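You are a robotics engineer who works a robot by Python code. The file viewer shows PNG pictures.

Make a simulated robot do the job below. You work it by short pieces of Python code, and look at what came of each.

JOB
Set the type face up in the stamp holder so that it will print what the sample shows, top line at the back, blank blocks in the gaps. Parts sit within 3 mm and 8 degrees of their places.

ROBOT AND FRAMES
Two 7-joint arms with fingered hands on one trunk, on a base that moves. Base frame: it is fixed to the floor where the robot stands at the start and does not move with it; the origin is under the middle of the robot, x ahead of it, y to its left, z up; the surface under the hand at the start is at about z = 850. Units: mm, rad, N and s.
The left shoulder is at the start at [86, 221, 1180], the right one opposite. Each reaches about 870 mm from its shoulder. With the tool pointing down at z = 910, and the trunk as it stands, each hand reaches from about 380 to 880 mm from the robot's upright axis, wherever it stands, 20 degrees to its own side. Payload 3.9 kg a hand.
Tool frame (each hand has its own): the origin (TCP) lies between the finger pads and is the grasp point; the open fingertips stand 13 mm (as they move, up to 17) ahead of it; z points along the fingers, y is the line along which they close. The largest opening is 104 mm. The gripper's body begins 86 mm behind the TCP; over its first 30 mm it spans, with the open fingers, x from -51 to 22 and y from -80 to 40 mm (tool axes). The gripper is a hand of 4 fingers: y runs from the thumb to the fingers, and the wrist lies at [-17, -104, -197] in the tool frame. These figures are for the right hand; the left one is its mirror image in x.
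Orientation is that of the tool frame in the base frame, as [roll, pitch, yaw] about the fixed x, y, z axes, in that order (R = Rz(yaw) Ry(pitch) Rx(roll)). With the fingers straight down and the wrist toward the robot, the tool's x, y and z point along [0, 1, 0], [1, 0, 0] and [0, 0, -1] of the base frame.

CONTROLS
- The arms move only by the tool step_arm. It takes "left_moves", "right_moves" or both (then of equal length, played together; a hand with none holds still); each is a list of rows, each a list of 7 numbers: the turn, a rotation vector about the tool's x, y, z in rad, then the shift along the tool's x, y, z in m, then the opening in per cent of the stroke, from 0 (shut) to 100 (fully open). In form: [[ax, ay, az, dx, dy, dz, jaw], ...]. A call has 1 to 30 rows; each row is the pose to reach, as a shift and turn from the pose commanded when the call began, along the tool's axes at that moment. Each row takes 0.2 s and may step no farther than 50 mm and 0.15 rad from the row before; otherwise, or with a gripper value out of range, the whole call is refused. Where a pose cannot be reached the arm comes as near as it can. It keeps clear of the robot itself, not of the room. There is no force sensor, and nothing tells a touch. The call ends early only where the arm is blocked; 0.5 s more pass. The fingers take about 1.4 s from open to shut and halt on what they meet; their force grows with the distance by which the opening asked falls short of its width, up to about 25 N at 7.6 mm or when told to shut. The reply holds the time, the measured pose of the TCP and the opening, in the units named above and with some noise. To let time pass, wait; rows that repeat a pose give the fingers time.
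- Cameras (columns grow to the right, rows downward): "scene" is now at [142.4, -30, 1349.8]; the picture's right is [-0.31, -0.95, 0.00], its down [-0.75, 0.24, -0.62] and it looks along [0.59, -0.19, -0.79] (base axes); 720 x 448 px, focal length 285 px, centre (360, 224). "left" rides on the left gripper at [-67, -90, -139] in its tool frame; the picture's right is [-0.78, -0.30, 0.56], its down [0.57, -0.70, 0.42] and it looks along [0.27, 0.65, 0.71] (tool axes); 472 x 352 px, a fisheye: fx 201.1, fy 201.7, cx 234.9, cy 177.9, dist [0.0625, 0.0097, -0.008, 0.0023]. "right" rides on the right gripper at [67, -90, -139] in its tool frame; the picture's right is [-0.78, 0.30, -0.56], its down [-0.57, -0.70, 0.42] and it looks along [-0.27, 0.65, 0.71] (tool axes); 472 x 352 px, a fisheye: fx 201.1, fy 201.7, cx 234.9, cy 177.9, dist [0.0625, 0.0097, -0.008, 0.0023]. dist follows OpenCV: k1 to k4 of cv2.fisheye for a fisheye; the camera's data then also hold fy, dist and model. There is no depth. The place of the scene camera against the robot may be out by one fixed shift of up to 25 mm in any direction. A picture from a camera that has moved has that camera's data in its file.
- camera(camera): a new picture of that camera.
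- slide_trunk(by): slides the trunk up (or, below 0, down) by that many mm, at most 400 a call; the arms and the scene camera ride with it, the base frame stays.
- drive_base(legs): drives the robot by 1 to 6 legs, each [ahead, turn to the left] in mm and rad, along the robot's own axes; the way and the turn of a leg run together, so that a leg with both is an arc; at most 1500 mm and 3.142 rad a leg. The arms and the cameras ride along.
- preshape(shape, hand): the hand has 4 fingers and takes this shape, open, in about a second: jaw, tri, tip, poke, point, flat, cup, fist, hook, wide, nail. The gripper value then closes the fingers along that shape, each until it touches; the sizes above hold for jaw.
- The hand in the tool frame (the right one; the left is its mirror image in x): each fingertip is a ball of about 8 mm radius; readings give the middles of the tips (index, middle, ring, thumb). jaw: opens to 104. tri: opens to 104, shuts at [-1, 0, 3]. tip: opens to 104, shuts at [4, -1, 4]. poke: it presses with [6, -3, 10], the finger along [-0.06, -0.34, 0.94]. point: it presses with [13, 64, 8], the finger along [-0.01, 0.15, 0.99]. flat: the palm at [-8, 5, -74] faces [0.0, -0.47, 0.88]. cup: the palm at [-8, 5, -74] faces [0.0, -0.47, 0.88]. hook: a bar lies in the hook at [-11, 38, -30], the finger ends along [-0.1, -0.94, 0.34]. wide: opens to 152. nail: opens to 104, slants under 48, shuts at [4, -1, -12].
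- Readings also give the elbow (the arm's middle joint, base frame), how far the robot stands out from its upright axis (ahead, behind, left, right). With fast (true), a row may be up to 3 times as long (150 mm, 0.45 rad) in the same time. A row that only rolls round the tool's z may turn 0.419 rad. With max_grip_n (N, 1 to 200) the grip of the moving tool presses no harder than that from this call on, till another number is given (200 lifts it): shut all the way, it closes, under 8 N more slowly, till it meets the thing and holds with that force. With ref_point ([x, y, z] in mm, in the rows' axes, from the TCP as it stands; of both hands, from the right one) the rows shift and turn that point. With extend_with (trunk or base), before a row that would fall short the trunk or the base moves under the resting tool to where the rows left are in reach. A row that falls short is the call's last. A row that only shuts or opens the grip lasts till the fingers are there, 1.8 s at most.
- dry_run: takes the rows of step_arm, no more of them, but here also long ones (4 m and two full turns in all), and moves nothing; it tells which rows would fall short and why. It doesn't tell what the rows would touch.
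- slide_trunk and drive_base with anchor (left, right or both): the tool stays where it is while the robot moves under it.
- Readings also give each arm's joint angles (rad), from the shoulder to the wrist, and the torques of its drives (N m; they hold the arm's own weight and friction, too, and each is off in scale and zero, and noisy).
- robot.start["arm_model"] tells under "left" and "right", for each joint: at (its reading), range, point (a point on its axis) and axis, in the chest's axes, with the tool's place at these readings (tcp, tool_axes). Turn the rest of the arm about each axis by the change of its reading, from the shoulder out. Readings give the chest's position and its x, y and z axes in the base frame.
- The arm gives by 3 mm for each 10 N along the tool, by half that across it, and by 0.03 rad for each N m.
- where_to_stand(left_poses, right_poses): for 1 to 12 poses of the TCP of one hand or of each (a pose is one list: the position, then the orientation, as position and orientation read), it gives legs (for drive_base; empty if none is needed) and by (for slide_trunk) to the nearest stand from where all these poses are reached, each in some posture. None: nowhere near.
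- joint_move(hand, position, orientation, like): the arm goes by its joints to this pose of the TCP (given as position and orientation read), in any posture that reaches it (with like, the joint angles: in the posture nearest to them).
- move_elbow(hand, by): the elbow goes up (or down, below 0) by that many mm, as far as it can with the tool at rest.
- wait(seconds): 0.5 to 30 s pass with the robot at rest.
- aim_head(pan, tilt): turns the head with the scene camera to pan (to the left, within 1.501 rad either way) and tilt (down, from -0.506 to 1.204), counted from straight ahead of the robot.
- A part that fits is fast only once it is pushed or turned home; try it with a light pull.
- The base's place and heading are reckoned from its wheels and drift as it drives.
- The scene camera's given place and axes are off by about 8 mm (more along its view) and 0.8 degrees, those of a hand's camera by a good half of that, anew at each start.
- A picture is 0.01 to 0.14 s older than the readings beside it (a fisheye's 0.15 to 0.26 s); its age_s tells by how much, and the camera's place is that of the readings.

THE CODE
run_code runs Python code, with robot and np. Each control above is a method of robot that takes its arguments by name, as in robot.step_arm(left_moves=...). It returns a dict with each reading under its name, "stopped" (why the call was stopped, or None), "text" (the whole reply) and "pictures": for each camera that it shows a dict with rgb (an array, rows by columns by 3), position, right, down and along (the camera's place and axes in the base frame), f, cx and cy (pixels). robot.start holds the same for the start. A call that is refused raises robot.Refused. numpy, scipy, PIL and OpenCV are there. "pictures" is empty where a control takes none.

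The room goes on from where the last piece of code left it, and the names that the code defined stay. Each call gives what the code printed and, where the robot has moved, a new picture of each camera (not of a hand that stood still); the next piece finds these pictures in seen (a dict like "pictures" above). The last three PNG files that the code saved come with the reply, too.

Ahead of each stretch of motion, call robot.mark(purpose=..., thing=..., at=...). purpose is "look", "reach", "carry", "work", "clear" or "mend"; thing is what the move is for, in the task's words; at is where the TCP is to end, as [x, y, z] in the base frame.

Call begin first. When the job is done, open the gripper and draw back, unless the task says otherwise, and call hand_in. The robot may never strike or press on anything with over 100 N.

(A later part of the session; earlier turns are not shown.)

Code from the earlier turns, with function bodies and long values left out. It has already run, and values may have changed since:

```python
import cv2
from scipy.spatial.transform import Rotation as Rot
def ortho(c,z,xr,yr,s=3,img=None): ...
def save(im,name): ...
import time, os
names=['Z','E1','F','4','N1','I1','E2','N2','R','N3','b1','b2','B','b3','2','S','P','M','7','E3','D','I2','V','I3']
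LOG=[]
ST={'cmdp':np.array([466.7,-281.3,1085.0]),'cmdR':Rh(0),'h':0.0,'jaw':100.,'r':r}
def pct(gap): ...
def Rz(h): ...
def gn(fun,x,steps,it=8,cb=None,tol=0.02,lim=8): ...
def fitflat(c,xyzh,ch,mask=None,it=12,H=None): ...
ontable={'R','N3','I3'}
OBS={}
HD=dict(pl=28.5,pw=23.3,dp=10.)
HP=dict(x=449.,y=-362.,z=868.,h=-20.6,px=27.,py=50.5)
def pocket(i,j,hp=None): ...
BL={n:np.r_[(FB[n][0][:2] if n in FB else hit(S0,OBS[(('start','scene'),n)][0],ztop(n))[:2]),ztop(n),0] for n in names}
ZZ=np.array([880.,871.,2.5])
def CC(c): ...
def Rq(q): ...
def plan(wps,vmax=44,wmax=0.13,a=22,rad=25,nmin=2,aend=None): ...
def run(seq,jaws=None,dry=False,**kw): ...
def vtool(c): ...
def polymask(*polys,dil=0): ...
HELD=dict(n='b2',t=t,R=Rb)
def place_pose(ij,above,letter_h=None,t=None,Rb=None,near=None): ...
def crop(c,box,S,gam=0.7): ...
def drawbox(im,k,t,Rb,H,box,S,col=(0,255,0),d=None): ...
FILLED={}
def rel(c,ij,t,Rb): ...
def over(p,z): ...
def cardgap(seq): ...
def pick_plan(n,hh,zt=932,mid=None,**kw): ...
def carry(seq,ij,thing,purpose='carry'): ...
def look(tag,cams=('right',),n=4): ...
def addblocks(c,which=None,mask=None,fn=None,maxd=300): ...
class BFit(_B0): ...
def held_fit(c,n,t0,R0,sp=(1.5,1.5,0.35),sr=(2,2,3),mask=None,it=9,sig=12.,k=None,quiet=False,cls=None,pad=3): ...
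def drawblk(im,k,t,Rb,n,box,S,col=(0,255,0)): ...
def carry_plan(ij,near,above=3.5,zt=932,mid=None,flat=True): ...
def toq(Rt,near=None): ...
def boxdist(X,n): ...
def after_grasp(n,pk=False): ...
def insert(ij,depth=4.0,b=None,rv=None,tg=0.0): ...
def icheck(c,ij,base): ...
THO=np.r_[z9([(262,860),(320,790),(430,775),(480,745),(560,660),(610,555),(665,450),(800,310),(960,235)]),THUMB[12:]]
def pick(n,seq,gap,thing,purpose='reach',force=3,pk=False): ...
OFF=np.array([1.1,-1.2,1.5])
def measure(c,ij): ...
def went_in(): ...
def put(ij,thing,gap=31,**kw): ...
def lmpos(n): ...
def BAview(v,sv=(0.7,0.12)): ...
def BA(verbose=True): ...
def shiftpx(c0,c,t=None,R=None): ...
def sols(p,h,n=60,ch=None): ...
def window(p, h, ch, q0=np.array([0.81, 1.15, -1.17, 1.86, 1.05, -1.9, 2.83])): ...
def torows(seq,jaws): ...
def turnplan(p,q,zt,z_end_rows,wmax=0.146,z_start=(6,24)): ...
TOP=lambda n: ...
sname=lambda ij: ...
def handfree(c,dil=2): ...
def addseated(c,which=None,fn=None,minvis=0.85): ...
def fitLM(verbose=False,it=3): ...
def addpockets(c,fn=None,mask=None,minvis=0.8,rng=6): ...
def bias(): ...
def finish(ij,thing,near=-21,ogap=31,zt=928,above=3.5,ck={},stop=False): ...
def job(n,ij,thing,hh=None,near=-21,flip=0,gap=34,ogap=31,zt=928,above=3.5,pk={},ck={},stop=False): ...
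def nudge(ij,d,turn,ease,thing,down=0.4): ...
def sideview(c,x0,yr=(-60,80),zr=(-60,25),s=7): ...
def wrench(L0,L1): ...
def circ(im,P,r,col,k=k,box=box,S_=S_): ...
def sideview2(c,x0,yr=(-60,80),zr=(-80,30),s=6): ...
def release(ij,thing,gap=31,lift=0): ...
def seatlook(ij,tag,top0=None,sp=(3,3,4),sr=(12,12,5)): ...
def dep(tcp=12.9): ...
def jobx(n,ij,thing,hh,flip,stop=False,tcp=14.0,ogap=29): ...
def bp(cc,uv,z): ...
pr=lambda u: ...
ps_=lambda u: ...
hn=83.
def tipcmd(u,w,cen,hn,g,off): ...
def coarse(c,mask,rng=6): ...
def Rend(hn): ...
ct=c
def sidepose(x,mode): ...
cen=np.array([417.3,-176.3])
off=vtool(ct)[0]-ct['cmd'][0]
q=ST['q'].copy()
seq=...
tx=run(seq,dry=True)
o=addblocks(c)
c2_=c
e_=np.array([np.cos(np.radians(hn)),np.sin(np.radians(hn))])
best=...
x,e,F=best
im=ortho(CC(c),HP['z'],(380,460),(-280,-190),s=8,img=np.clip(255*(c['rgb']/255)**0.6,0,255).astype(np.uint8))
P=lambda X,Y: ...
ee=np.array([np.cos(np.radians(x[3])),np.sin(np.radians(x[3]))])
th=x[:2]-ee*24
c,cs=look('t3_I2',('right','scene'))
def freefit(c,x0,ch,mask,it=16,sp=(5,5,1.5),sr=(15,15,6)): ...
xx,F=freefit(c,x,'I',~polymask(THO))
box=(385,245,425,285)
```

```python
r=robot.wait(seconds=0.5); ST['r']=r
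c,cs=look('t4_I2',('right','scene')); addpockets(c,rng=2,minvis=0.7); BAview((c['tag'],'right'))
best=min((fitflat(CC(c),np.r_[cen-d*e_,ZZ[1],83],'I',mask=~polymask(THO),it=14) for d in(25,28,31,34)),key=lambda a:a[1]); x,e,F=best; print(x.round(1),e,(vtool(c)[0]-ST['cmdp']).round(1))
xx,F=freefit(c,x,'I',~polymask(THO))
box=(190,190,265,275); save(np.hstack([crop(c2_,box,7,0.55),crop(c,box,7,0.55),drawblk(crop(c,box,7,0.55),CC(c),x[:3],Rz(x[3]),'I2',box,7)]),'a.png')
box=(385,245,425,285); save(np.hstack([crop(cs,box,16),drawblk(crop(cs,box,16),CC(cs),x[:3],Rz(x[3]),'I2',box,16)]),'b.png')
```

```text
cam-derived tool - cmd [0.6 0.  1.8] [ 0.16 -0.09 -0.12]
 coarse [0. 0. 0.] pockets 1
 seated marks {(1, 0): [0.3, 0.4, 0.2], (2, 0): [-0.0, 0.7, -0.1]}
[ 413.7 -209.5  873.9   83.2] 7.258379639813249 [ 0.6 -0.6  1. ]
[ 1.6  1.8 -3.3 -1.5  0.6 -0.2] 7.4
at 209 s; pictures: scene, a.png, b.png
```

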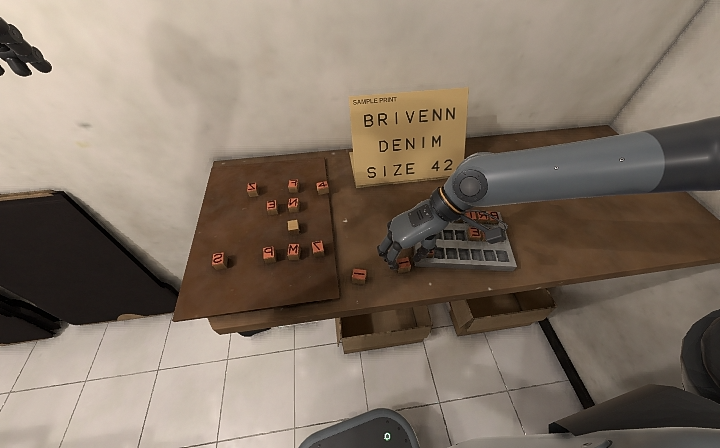

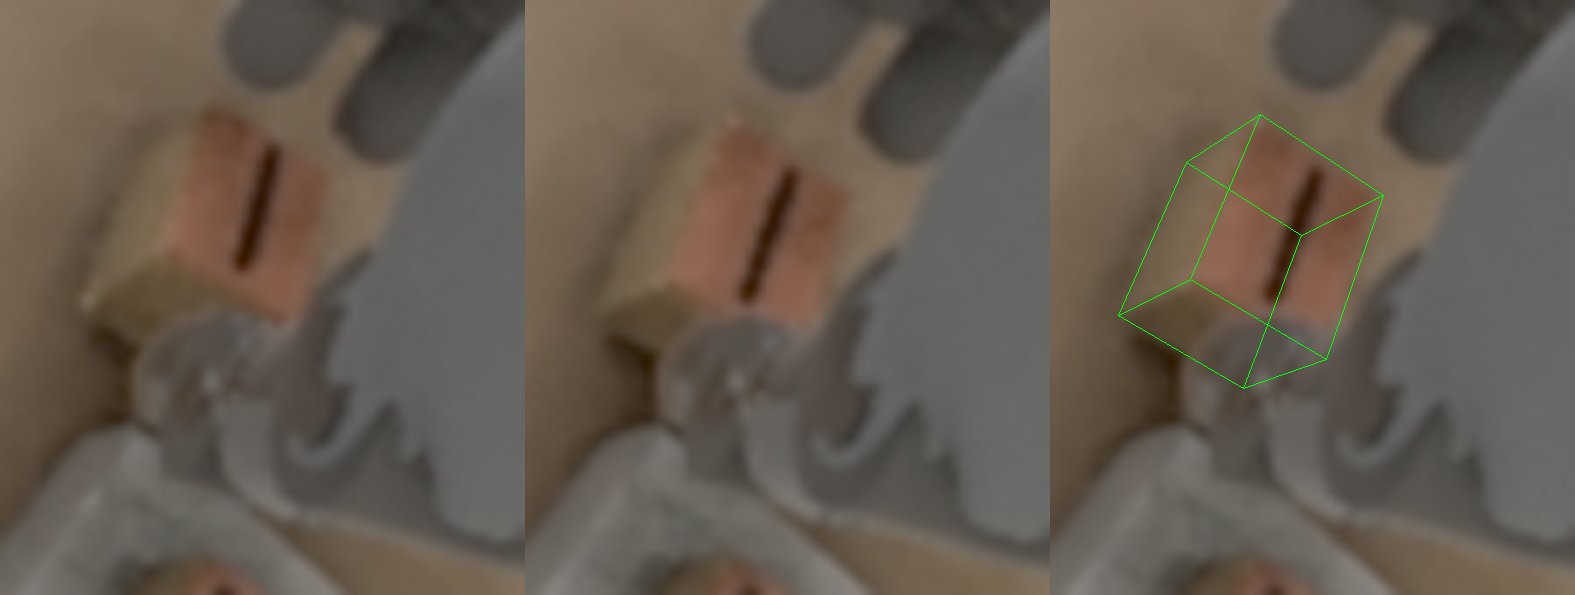

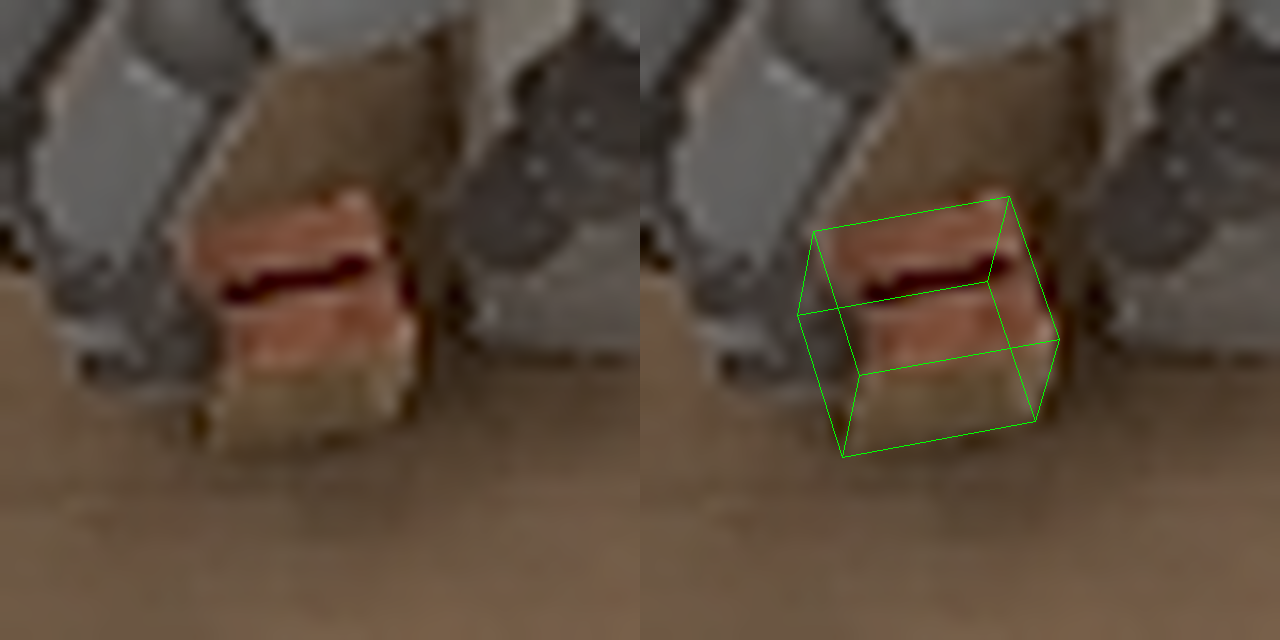

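```python
for k in [k for k in OBS if k[1]=='I2']: OBS[(k[0],'I2o')]=OBS.pop(k)
names.append('I2o'); BL['I2o']=BL['I2'].copy(); BL['I2']=x.copy(); (ontable.add if isinstance(ontable,set) else ontable.append)('I2')
off=np.array([0.8,-0.7,1.0]); q=np.array([x[3],0,0]); Rm=Rq(q); ee=np.array([np.cos(np.radians(x[3])),np.sin(np.radians(x[3]))])
seq=[(np.r_[x[:2]-ee*(13.5+s),z]-Rm@[-1.0,-23.8,3.1]-off,q) for s,z in [(9.8,884),(8.3,880),(7,877.5),(4.5,875),(1.5,872),(0,868.4)]]
tx=run(seq,dry=True); print(tx,[p.round(1).tolist() for p,_ in seq],ST['cmdp'])
if 'every row' in tx:
    BL['I2'][:2]+=ee*10
    c=pick('I2',seq,32,'fallen type I',purpose='mend',pk=True); print(ST['r']['right_finger_gap'],HELD['t'])
```

```text
every row is in reach [[412.0, -208.2, 886.1], [412.2, -206.7, 882.1], [412.3, -205.4, 879.6], [412.6, -202.9, 877.1], [413.0, -199.9, 874.1], [413.2, -198.5, 870.5]] [ 410.44359087 -210.85444057  889.28965579]
t 211.8 rows 7 p [ 413.5 -198.8  870.7] err [ 0.3 -0.3  0.2] rot [ 0.26 -0.03 -0.3 ] gap 25.0 chest [1.5, -0.1, 1245.1] q [ 0.92  1.52 -1.42  2.22  1.84 -0.57 -0.87]
 cam-derived tool - cmd [1.7 0.4 1.3] [ 0.16  0.05 -0.3 ]
 tips [[8.0, 18.1, 4.0], [-11.0, 18.1, 4.7], [-29.9, -7.7, -53.9], [0.2, -23.0, 2.5]]
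 coarse [0.5 0.5 0. ] pockets 0
 seated marks {(2, 0): [0.1, 1.8, 0.2]}
 view g_I2#72 (0.08960568991546136, 1)
 marks 0 vis-cmd [ 1.3 -1.2  0.8]
I2 moved [ 0.3 -2.8  0.  -1.9] in tool [-1.06 -2.67 -2.61] dh -1.5 e 7.2
25.0 [-1.05784571 -2.6720921  -2.60552892]
at 212 s; pictures: scene, right, a.png
```

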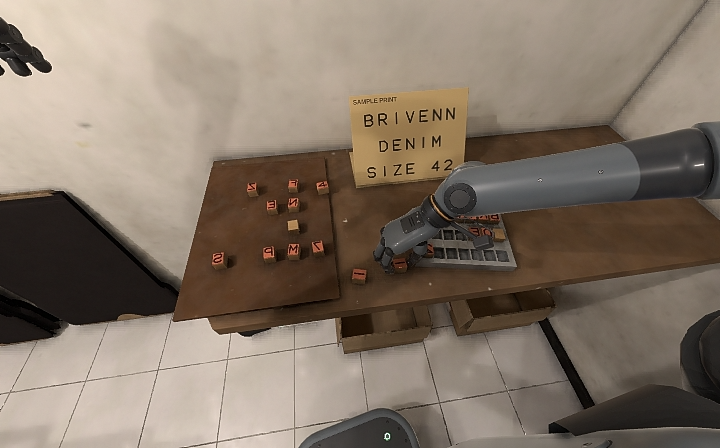

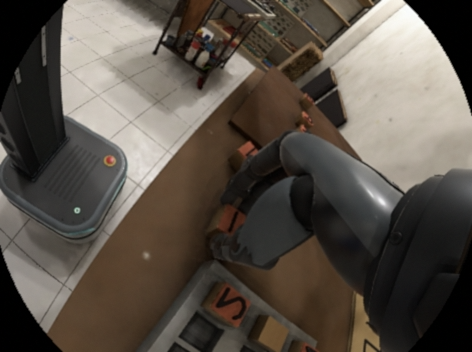

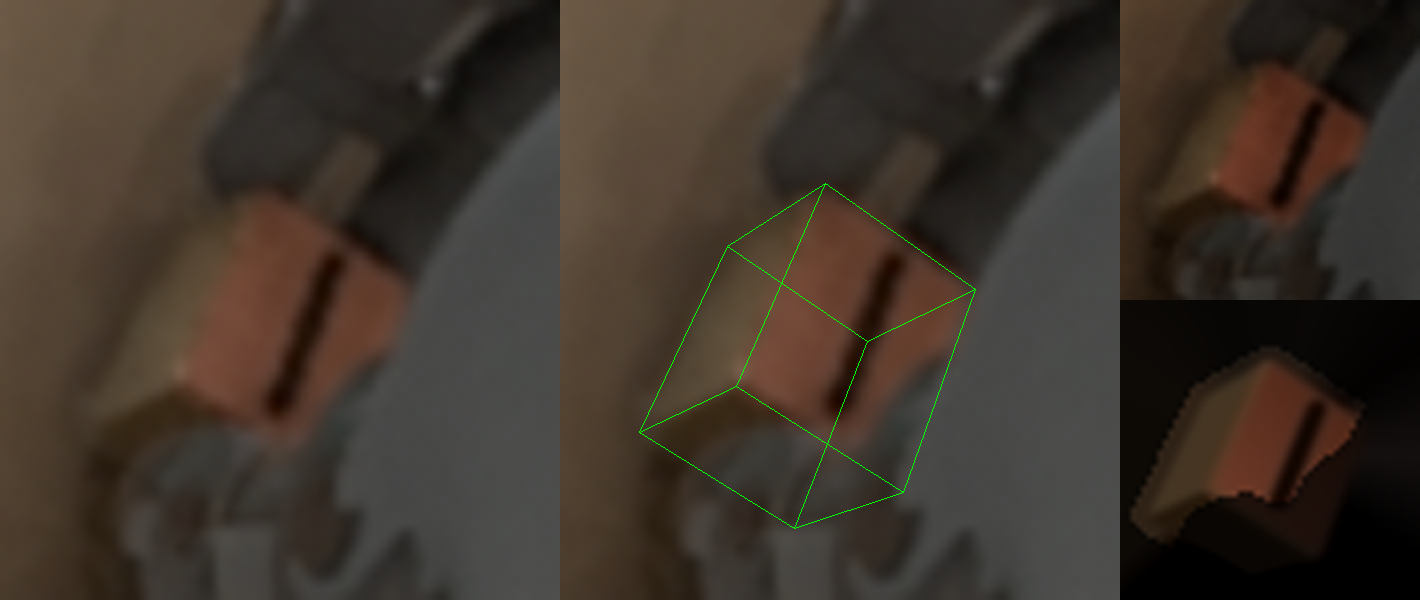

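```python
def longcarry(ij,thing,above=5.0):
    p,q=place_pose(ij,above,near=-21); p=p-OFF; q[1:]=0; assert abs(q[0]+21)<8
    if abs(q[0]-ST['h'])>55:
        for w in (0.146,0.12,0.10,0.085,0.07):
            seq=turnplan(p,q,926,(8,0),wmax=w,z_start=(6,26))
            if max(np.linalg.norm(a[0]-b[0]) for a,b in zip(seq,seq[1:]))<45: break
    else: seq=carry_plan(ij,-21,zt=930,above=above)
    tx=run(seq,dry=True); print(len(seq),p.round(1),q.round(1),cardgap(seq),tx)
    if 'every row' not in tx or cardgap(seq)<15: print('NO REACH'); return
    return carry(seq,ij,thing)
HELD['flip']=0; c=longcarry((1,2),'type I')
```

```text
17 [ 452.3 -336.2  893.8] [-19.9   0.    0. ] 146 every row is in reach
t 215.6 rows 17 p [ 452.8 -335.4  894. ] err [0.5 0.8 0.2] rot [ 0.19  0.03 -0.05] gap 22.9 chest [0.1, 0.2, 1252.6] q [ 0.57  1.71 -1.35  2.32  0.23 -0.88  1.85]
 tips [[7.4, 18.7, 4.1], [-11.4, 19.6, 4.0], [-29.3, -7.0, -58.6], [0.4, -21.5, 2.8]] elbow [126.8, -509.0, 1282.6]
 cam-derived tool - cmd [ 0.6 -0.5  1. ] [-0.05  0.05 -0.07]
 coarse [0.5 1.  0. ] pockets 7
 seated marks {(1, 6): [0.4, -0.2, 0.5], (1, 0): [-0.3, 0.0, 0.3], (0, 0): [-0.3, -0.0, 0.6], (2, 0): [-0.2, -0.1, 0.4]}
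 view p_I2#73 (0.12524046865755575, 11)
 vis-cmd [ 0.23 -1.27  1.34] VN [ 0.72  0.23 -0.06  0.05 -0.06 -0.09]
 held change [-0.18  0.88 -0.03 -0.04 -0.55 -0.92] bottom [-0.39  0.9  -0.03] e 4.1
  free   [ 0.09 -0.79  4.88] [-0.7   0.02  0.73]
  notilt [ 0.11 -0.64  4.82] [-0.15  0.08  0.8 ]
  differential [0.31 0.02 4.88] [ 1.45 -1.    1.61]
  as gripped [-0.82 -0.42  4.85] [-0.15  0.08 -0.19]
  => foot [ 0.17 -0.47  4.86] turn [ 0.2  -0.3   1.05]
at 216 s; pictures: scene, right, b.png
```

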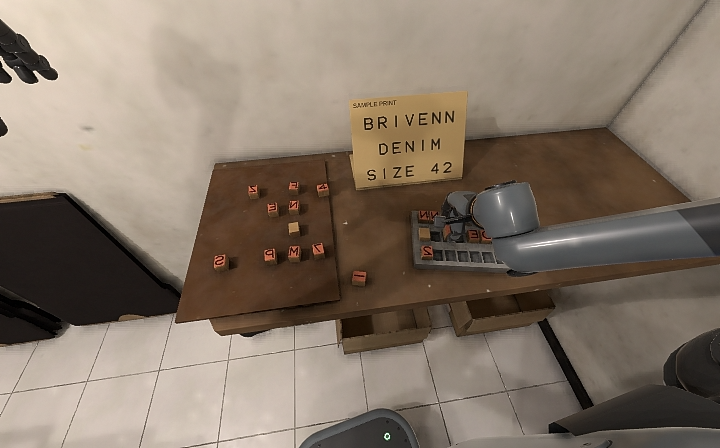

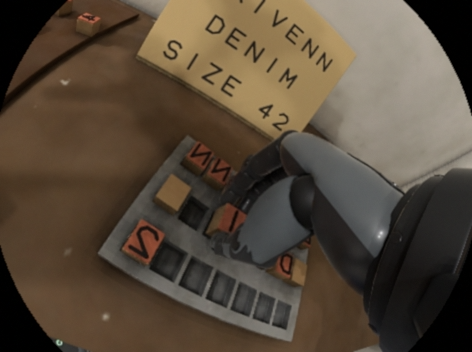

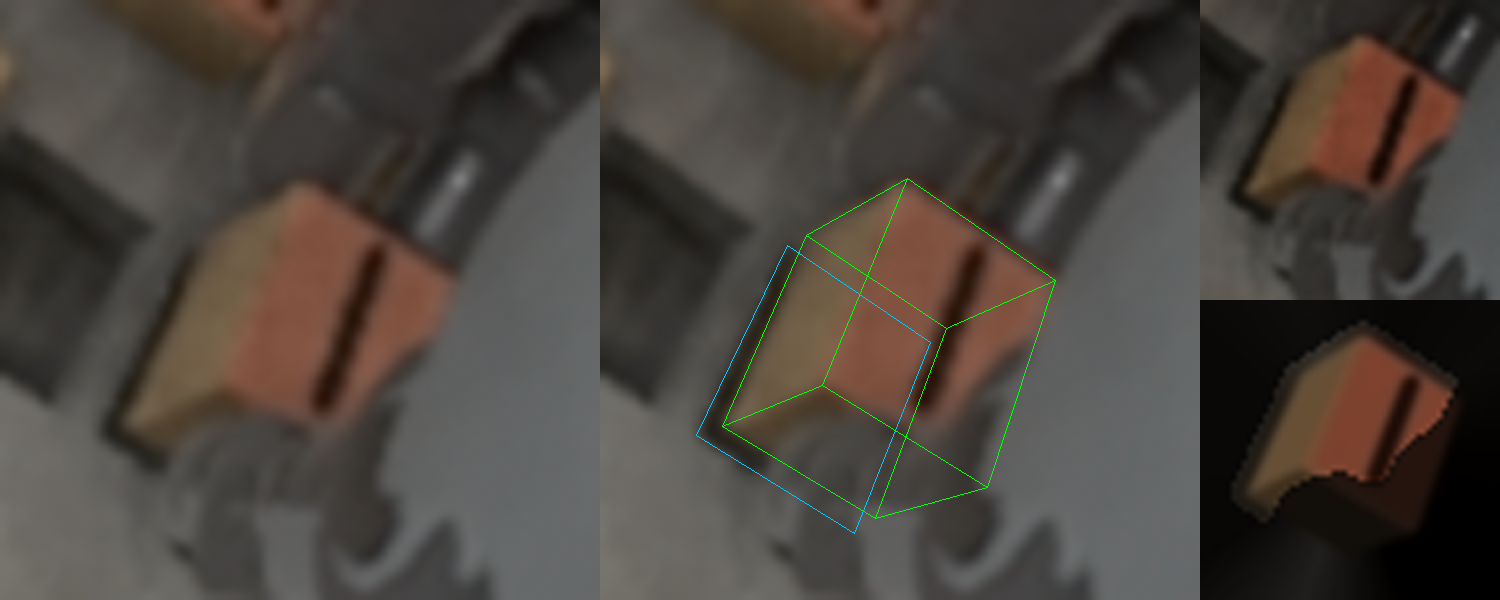

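```python
def letgo(ij,thing,gap=31):
    p0=ST['cmdp'].copy(); q0=ST['q']; robot.mark(purpose='clear',thing=thing,at=(p0+[0,0,6]).round().tolist())
    r=run([(p0,q0),(p0+[0,0,2.5],q0),(p0+[0,0,6],q0)],pct(gap)); FILLED[ij]=(HELD['n'],HELD.get('flip',0))
    c,best=seatlook(ij,'o_'+HELD['n']); x=best[0]; v=Rz(HP['h']).T@(CC(c)['position']-pocket(*ij)-[0,0,15]); top=TOP(HELD['n'])
    print(' at seated height: xy',(x[:2]+v[:2]/v[2]*(top-x[2])).round(1),'tilt',x[3:].round(1)); return c
def putc(ij,thing,b=None,tcp=17.0,gap=31):
    insert(ij,b=(HELD['b'] if b is None else np.array(b))+bias()*0.7,depth=dep(tcp)); os.replace('a.png','c.png')
    if HELD['foot'][2]+1.35*max(HELD['shift']-0.25,0)<-1.2: letgo(ij,thing,gap); return True
    print('NOT IN'); return False
putc((1,2),'type I',b=[0.15,-0.6,4.86])
```

```text
t 216.5 rows 3 p [ 452.4 -336.3  888.8] err [ 0.1 -0.5  2.7] rot [-0.11 -0.3   0.08] gap 22.9 chest [-1.1, -0.1, 1253.1] q [ 0.56  1.69 -1.35  2.3   0.22 -0.9   1.87]
 cam-derived tool - cmd [ 1.2 -0.3  3.9] [-0.12 -0.31 -0.04]
 coarse [0.5 0.5 0. ] pockets 7
 seated marks {(1, 6): [-0.2, 0.1, -2.7], (1, 0): [-0.0, 0.1, 0.5], (0, 0): [0.1, -0.1, 0.2], (2, 0): [-0.1, -0.1, 0.2]}
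 view i_I2#74 (0.13633053802412645, 11)
 held back by [0.36 0.52 2.31] TCP over rim 19.3 foot if unmoved [ 0.58  0.93 -0.57] [ 1.46 -1.33  0.72] shift px [-0.19  0.19]
NOT IN
at 217 s; pictures: scene, right, c.png
```

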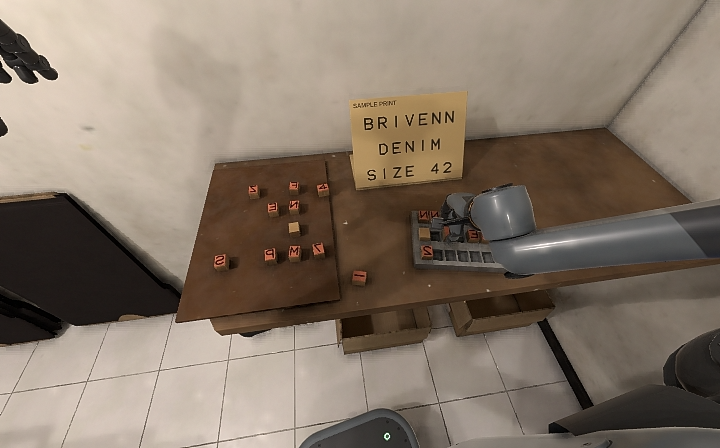

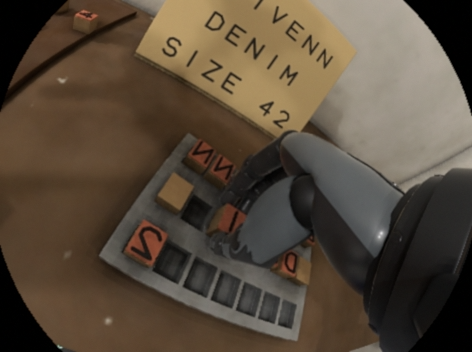

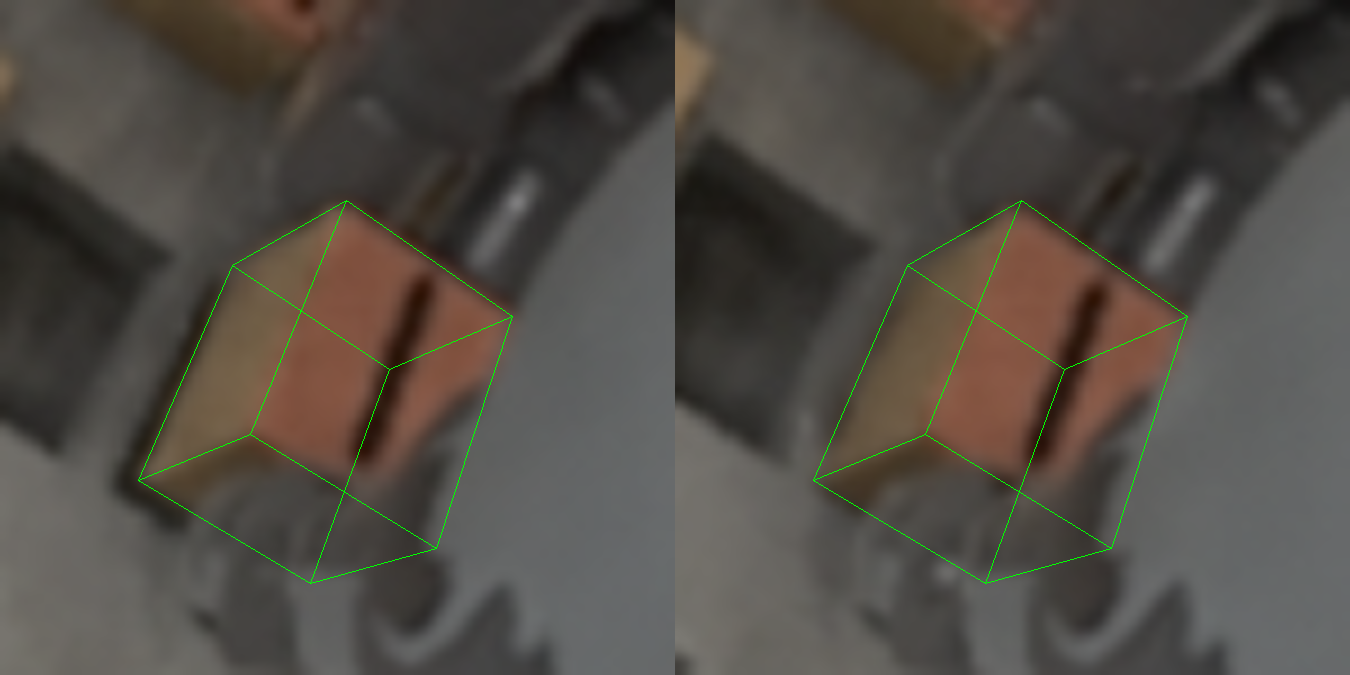

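```python
print(LOG[-2]['right_joint torques'],LOG[-1]['right_joint torques'],LOG[-1]['right_fingertips']); wrench(LOG[-2],LOG[-1])
ci=HELD['ci']; ij=(1,2)
for sr in ((2,2,3),(.01,.01,3)):
    ta,Ra,Fa=held_fit(ci,'I2',HELD['t'],HELD['R'],cls=BFit,sr=sr); print([v.round(2) for v in rel(ci,ij,ta,Ra)])
box=(198,200,238,244); S_=16; ims=[]
for c_ in (HELD['c'],ci):
    im=crop(c_,box,S_,0.55); im2=im.copy(); drawbox(im2,CC(c_),pocket(*ij),Rz(HP['h']),0.01,box,S_,(0,200,255),dict(L=HD['pl'],W=HD['pw'])); ims.append(np.vstack([im,im2]))
save(np.hstack(ims),'a.png')
```

```text
[8.27, 8.11, 7.33, 2.1, -1.03, -0.16, 0.04] [6.1, 7.18, 5.18, 1.2, -0.58, -0.28, 0.22] [[7.2, 18.6, 4.0], [-10.7, 19.3, 2.7], [-29.3, -7.0, -58.6], [0.4, -21.5, 2.8]]
footC [-3.  -0.6  8. ] [21.9] [ 0.46 -0.03  0.46 -0.48  0.03  0.17 -0.19]
footFront [-3.1 -0.9  8.7] [20.2] [ 0.39 -0.18  0.39 -0.52  0.01  0.19 -0.18]
footBack [-2.8 -0.4  7.2] [23.2] [ 0.51  0.13  0.52 -0.42  0.06  0.15 -0.2 ]
footRight [-2.4 -0.1  7.3] [20.3] [ 0.39  0.12  0.41 -0.33  0.07  0.18 -0.19]
footLeft [-3.6 -1.1  8.6] [22.9] [ 0.52 -0.16  0.51 -0.6   0.01  0.16 -0.19]
fingers [-1.9  0.3  5.4] [24.1] [ 0.56  0.49  0.59 -0.19  0.12  0.08 -0.21]
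thumb [-3.1 -1.   9. ] [19.3] [ 0.36 -0.25  0.36 -0.53 -0.01  0.2  -0.17]
thumblink [-1.7  0.2  7.3] [16.9] [ 0.23  0.13  0.28 -0.19  0.06  0.2  -0.17]
thumblink2 [-1.1  0.7  6.1] [16.] [ 0.25  0.35  0.32 -0.04  0.11  0.17 -0.16]
 held change [-0.12  0.6   0.    1.1  -2.45 -0.34] bottom [-1.08  0.17 -0.03] e 6.7
[array([-0.37, -0.58, -0.58]), array([-2.6 ,  0.81, -0.75])]
 held change [-0.14  0.36  0.04  0.   -0.   -1.  ] bottom [-0.14  0.36  0.04] e 7.8
[array([-0.19,  0.37, -0.65]), array([-0.13, -0.24, -0.08])]
at 217 s; pictures: a.png
```

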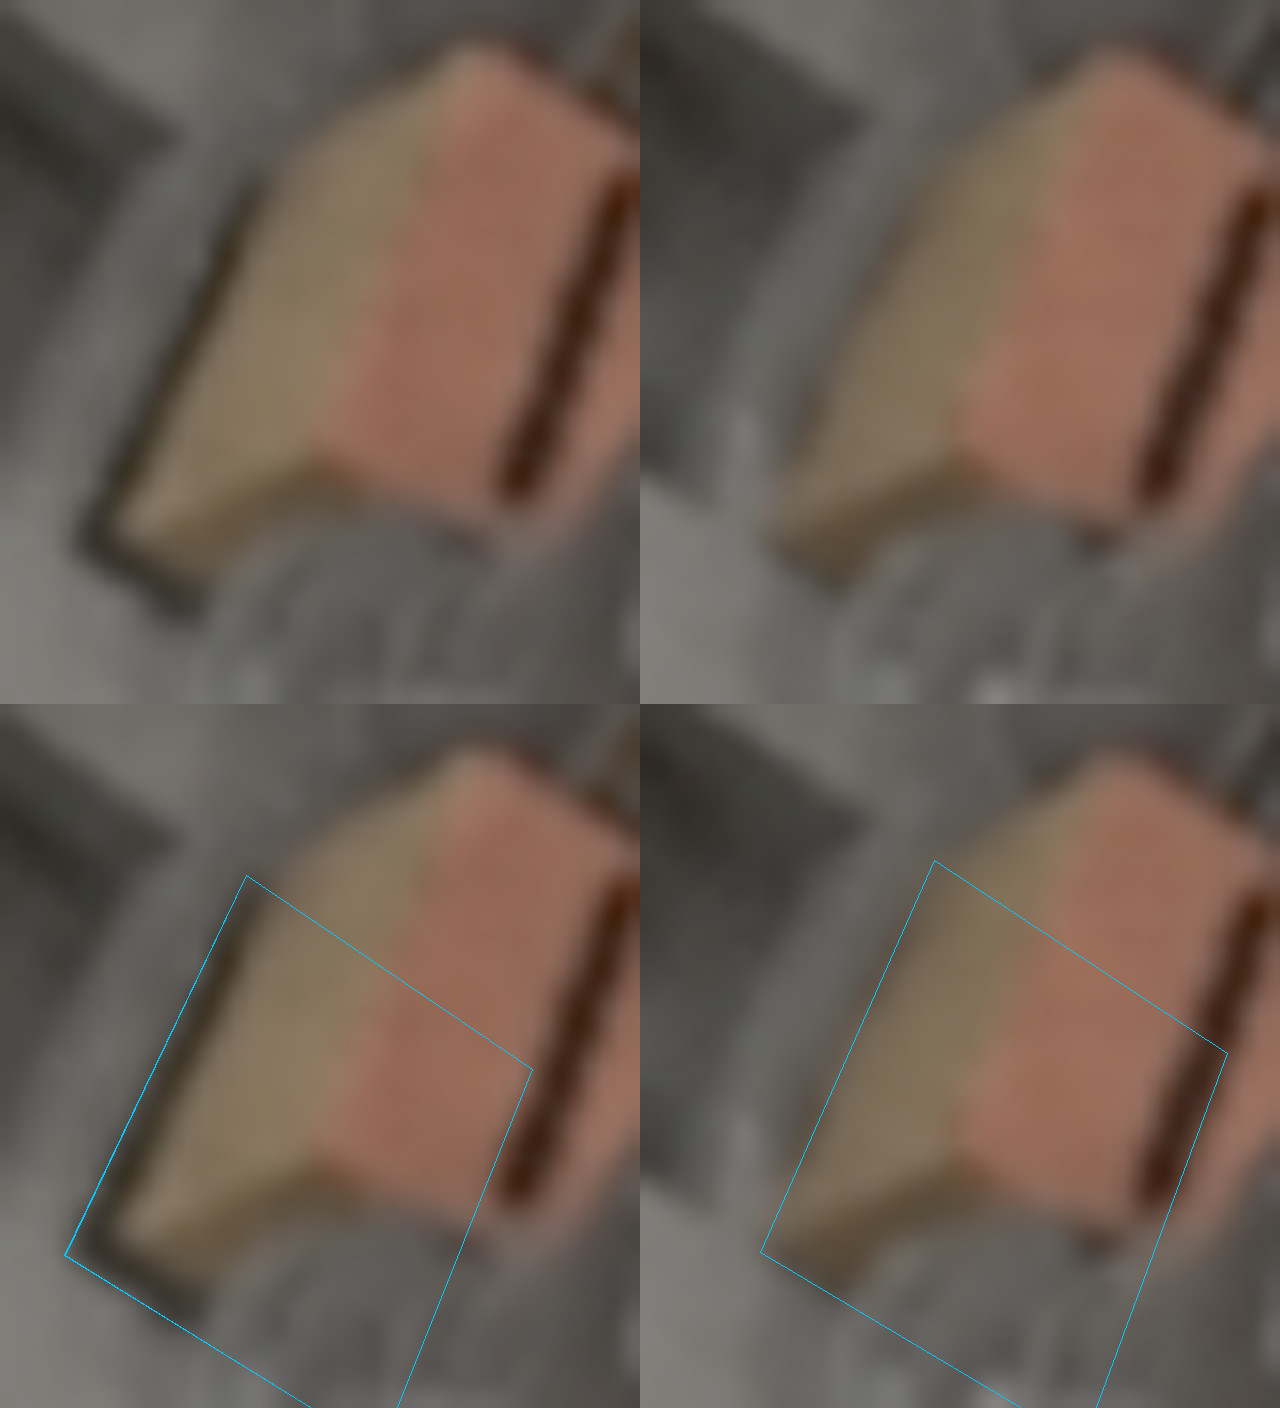

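```python
def footvec(): return HELD['t2']+[0,0,20.4 if HELD['n'][0]=='b' else 22.5]
def leaned(p,q,a,d=(0,0,0)):
    q2=np.array(q,float)+[0,a,0]; f=footvec(); return p+Rq(q)@f-Rq(q2)@f+Rz(HP['h'])@np.array(d,float),q2
p0,q0=ST['cmdp'].copy(),ST['q'].copy()
seq=[leaned(p0,q0,-2.2,(0,-0.15,0.4)),leaned(p0,q0,-4.5,(0,-0.3,0)),leaned(p0,q0,-4.5,(0.1,-0.3,-0.9))]
tx=run(seq,dry=True); print(tx)
if 'every row' in tx:
    robot.mark(purpose='carry',thing='type I',at=seq[-1][0].round().tolist())
    r=run(seq); print(r['right_fingertips'],r['right_joint torques']); c=look('n_I2'); addpockets(c,rng=2.5); BA(); icheck(c,(1,2),HELD['base']); os.replace('a.png','c.png')
```

```text
every row is in reach
t 217.4 rows 3 p [ 449.6 -335.7  887.2] err [-1.2 -0.1  1.9] rot [-0.04 -0.11  0.2 ] gap 22.9 chest [0.0, -0.1, 1253.9] q [ 0.51  1.68 -1.36  2.3   0.06 -0.93  1.96]
[[7.2, 18.6, 4.0], [-10.7, 19.3, 2.7], [-29.3, -7.0, -58.6], [0.4, -21.5, 2.8]] [7.32, 7.81, 6.9, 1.75, -1.13, -0.42, 0.09]
 cam-derived tool - cmd [ 0.8 -1.4  1.8] [-0.07 -0.1   0.06]
 coarse [ 0.  -0.5  0. ] pockets 7
 seated marks {(1, 6): [0.2, 0.6, -4.4], (1, 0): [-0.2, -0.4, 0.9], (0, 0): [-0.2, -0.4, 0.3], (2, 0): [-0.1, -0.5, 0.4]}
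 view n_I2#75 (0.2744184622407973, 11)
 held back by [0.56 0.34 0.38] TCP over rim 16.6 foot if unmoved [ 0.81  0.45 -3.36] [ 1.48 -5.64  0.81] shift px [-0.27  0.26]
at 217 s; pictures: scene, right, c.png
```

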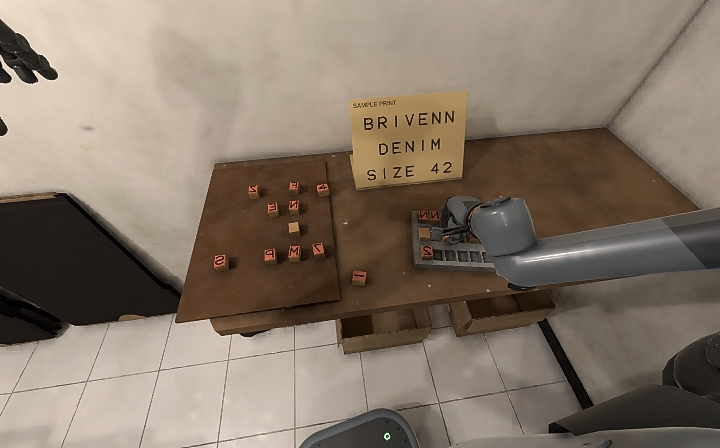

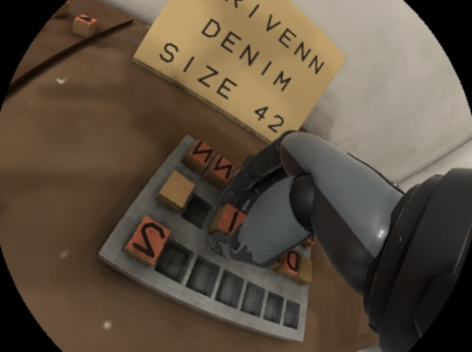

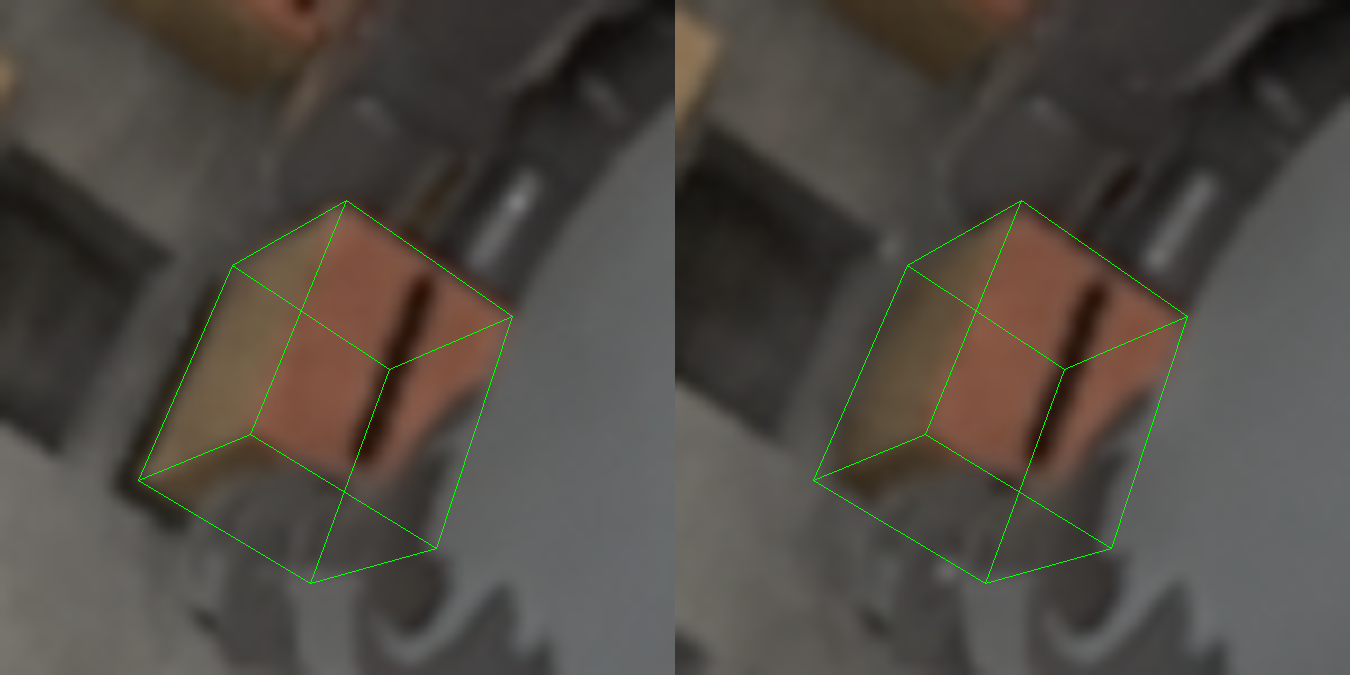

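```python
c=letgo((1,2),'type I',31)
```

```text
t 219.1 rows 3 p [ 451.3 -335.6  890.9] err [ 0.5 -0.  -0.4] rot [ 0.05 -0.02  0.2 ] gap 30.0 chest [0.3, -0.3, 1253.9] q [ 0.51  1.69 -1.35  2.32  0.07 -0.93  1.96]
 cam-derived tool - cmd [0.7 0.2 0.8] [-0.12 -0.07  0.04]
 coarse [0. 1. 0.] pockets 7
  skip (1, 6) [0.5 0.1 0. ] 9.5
 seated marks {(1, 0): [-0.2, 0.1, 0.6], (0, 0): [-0.0, 0.1, 0.1], (2, 0): [-0.2, 0.0, 0.4]}
 view o_I2#76 (0.19471274982716186, 10)
 tips [[9.0, 23.2, 3.5], [-10.7, 23.3, 4.6], [-30.6, -7.1, -56.5], [-0.5, -26.3, 2.4]] TCP over rim 21.4
   [-0.8  0.6 16.1 -2.5  3.3 -1.7] 6.3
   [-0.8  0.6 16.2 -2.5  3.3 -1.7] 6.5
 at seated height: xy [ 0.1 -0. ] tilt [-2.5  3.3 -1.7]
at 219 s; pictures: scene, right, a.png
```

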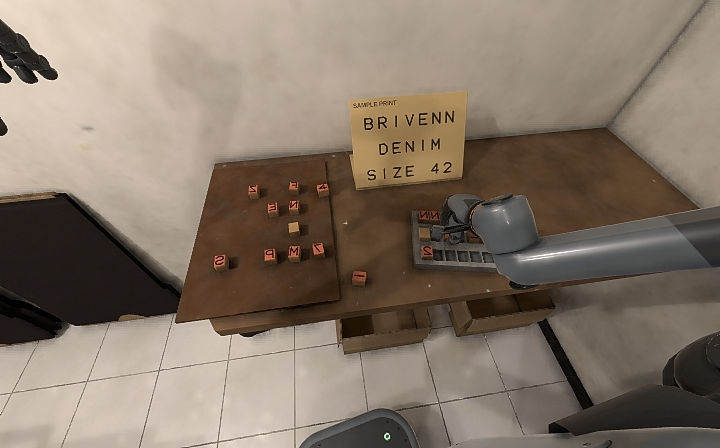

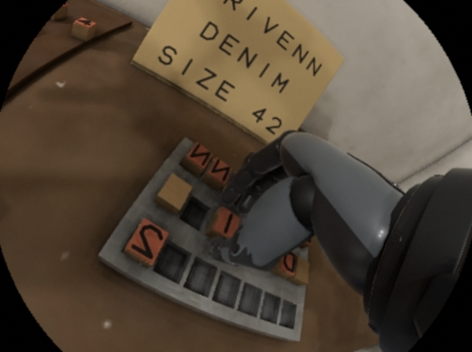

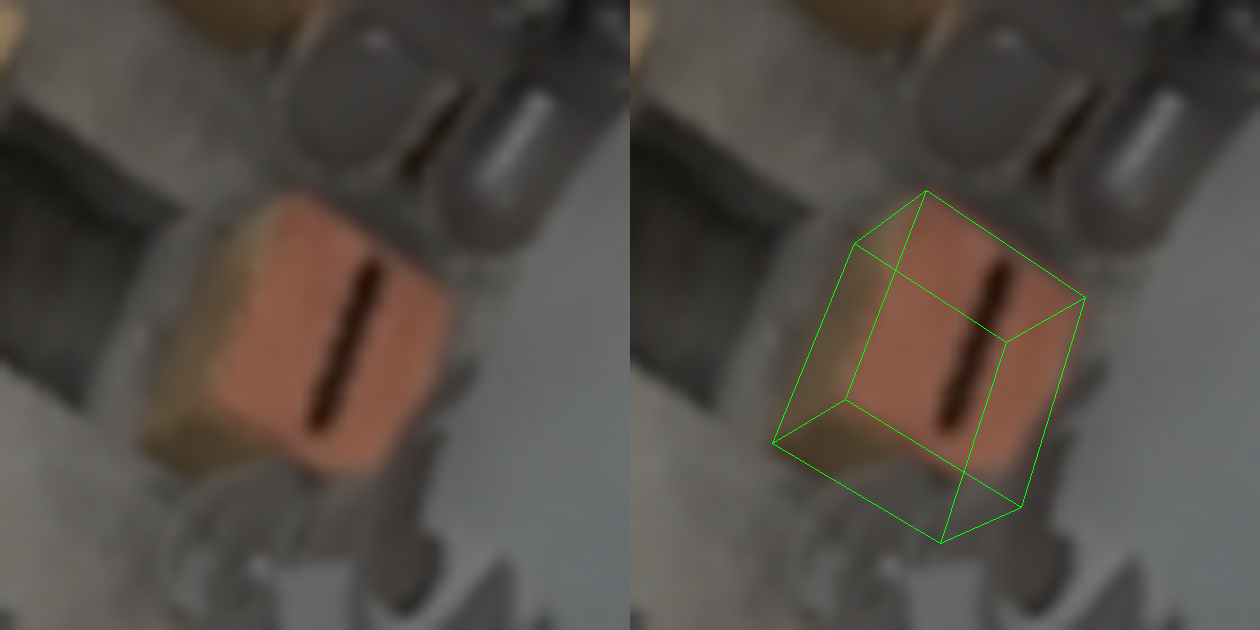

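```python
LEAN=-4.5
def footvec(): return HELD.get('t2',HELD['t'])+[0,0,20.4 if HELD['n'][0]=='b' else 22.5]
def longcarry(ij,thing,above=5.2,lean=LEAN,zt=930):
    p,q=place_pose(ij,above,near=-21); p=p-OFF; q[1:]=0; assert abs(q[0]+21)<8; p,q=leaned(p,q,lean); HELD['lean']=lean
    if abs(q[0]-ST['h'])>55:
        for w in (0.144,0.12,0.10,0.085,0.07):
            seq=turnplan(p,q,zt-3,(8,0),wmax=w,z_start=(6,26))
            if max(np.linalg.norm(a[0]-b[0]) for a,b in zip(seq,seq[1:]))<45: break
    else: seq=plan([(over(ST['cmdp'],zt),ST['q']),(over(p,zt-3),q),(p,q)],rad=[24,20],a=16,aend=12)
    tx=run(seq,dry=True); print(len(seq),p.round(1),q.round(1),cardgap(seq),tx)
    if 'every row' not in tx or cardgap(seq)<15: print('NO REACH'); return
    return carry(seq,ij,thing)
def putc(ij,thing,b=None,tcp=15.3,gap=31):
    insert(ij,b=(HELD['b'] if b is None else np.array(b))+bias()*0.7-[0.1,0,0],depth=dep(tcp)); os.replace('a.png','c.png'); print(' tips',ST['r']['right_fingertips'],'torque change',np.round(np.array(LOG[-1]['right_joint torques'])-LOG[-2]['right_joint torques'],1))
    if HELD['foot'][2]+1.35*max(HELD['shift']-0.3,0)<-1.8: letgo(ij,thing,gap); return True
    print('NOT IN'); return False
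def rest(ij,thing,stop=False,lean=LEAN,tcp=15.3):
    if longcarry(ij,thing,lean=lean) is None: return
    if stop or HELD['spread']>1.0 or np.abs(HELD['b'][:2]).max()>3 or np.abs(HELD['rv']-[0,lean,0]).max()>4: print('CHECK HOVER'); return
    return putc(ij,thing,tcp=tcp)
def jobl(n,ij,thing,hh=None,flip=0,stop=False,lean=LEAN,deep=0.8,tcp=15.3,gap=34.5,mid=None):
    fitLM(); hh=BL[n][3] if hh is None else hh
    seq=pick_plan(n,hh,zt=928,xoff=-1.0,yoff=-0.5,deep=deep,mid=mid)
    if 'every row' not in run(seq,dry=True) or cardgap(seq)<15: print('NO REACH'); return
    pick(n,seq,gap,thing); HELD['flip']=flip; t=HELD['t']; top=t[2]+(0 if n[0]=='b' else 2)
    if ST['r']['right_finger_gap']<19 or abs(t[0]+1)>2.3 or abs(t[1]+0.5)>3 or not -2.8<top<-0.2: print('CHECK GRIP'); return
    os.replace('a.png','g.png'); return rest(ij,thing,stop,lean,tcp)
jobl('N2',(1,3),'type N',stop=True)
```

```text
[646.9 -17.  878.3] [-15.9   0.    0. ] 16 card 90 every row is in reach
t 223.7 rows 17 p [646.9 -16.1 878.8] err [-0.   0.9  0.5] rot [-0.12 -0.    0.  ] gap 25.6 chest [0.8, 0.0, 1254.6] q [ 1.06  0.49 -1.39  1.43  0.51 -1.28  1.65]
 cam-derived tool - cmd [ 1.3 -0.4  2.1] [-0.18 -0.07 -0.09]
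 tips [[8.6, 20.9, 4.0], [-10.8, 20.1, 4.0], [-28.8, -6.9, -56.6], [-0.8, -20.4, 3.1]]
  skip Z [ 3.  -0.3  0.   1.7] 8.7
 view g_N2#77 (0.10427835665205928, 2)
 marks 2 vis-cmd [ 0.9 -0.2  1.5]
N2 moved [ 1.7 -1.1  0.  -0.3] in tool [-2.03  1.58 -2.89] dh -0.2 e 9.2
14 [ 437.4 -358.4  893.6] [-21.1  -4.5   0. ] 91 every row is in reach
t 226.9 rows 14 p [ 438.5 -359.2  894.7] err [ 1.1 -0.8  1.1] rot [ 0.19  0.17 -0.1 ] gap 24.1 chest [0.9, -0.3, 1254.5] q [ 0.44  1.78 -1.32  2.32  0.04 -0.85  2.  ]
 tips [[9.0, 19.6, 3.5], [-10.8, 20.1, 4.0], [-30.4, -5.8, -60.0], [-0.8, -20.4, 3.1]] elbow [107.6, -508.3, 1296.3]
 cam-derived tool - cmd [ 1.7 -1.9  2.6] [ 0.07  0.03 -0.1 ]
 coarse [0.5 1.  0. ] pockets 7
 seated marks {(1, 0): [-0.3, -0.4, 0.8], (0, 0): [-0.6, -0.3, 0.4], (0, 2): [0.5, 0.0, 0.5], (2, 0): [-0.2, -0.3, 0.2], (0, 1): [-0.5, -0.4, 0.4], (1, 2): [-0.2, -0.0, -0.6]}
 view p_N2#78 (0.23399172489574063, 13)
 vis-cmd [ 0.84 -2.32  3.55] VN [ 0.75  0.11 -0.9   0.08 -0.06 -0.01]
 held change [ 0.1  -0.19  0.02  2.15 -0.65 -0.13] bottom [-0.16 -1.04  0.  ] e 6.5
  free   [-0.93 -1.25  7.16] [-0.49 -2.21 -0.08]
  notilt [-0.01 -1.05  7.07] [ 0.15 -4.36  0.28]
  differential [-0.43 -1.39  7.15] [-0.83 -3.48  0.01]
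  as gripped [ 0.11 -1.09  7.24] [ 0.17 -4.36 -0.18]
  => foot [-0.45 -1.23  7.12] turn [-0.39 -3.35  0.07]
CHECK HOVER
at 227 s; pictures: scene, right, g.png, b.png
```

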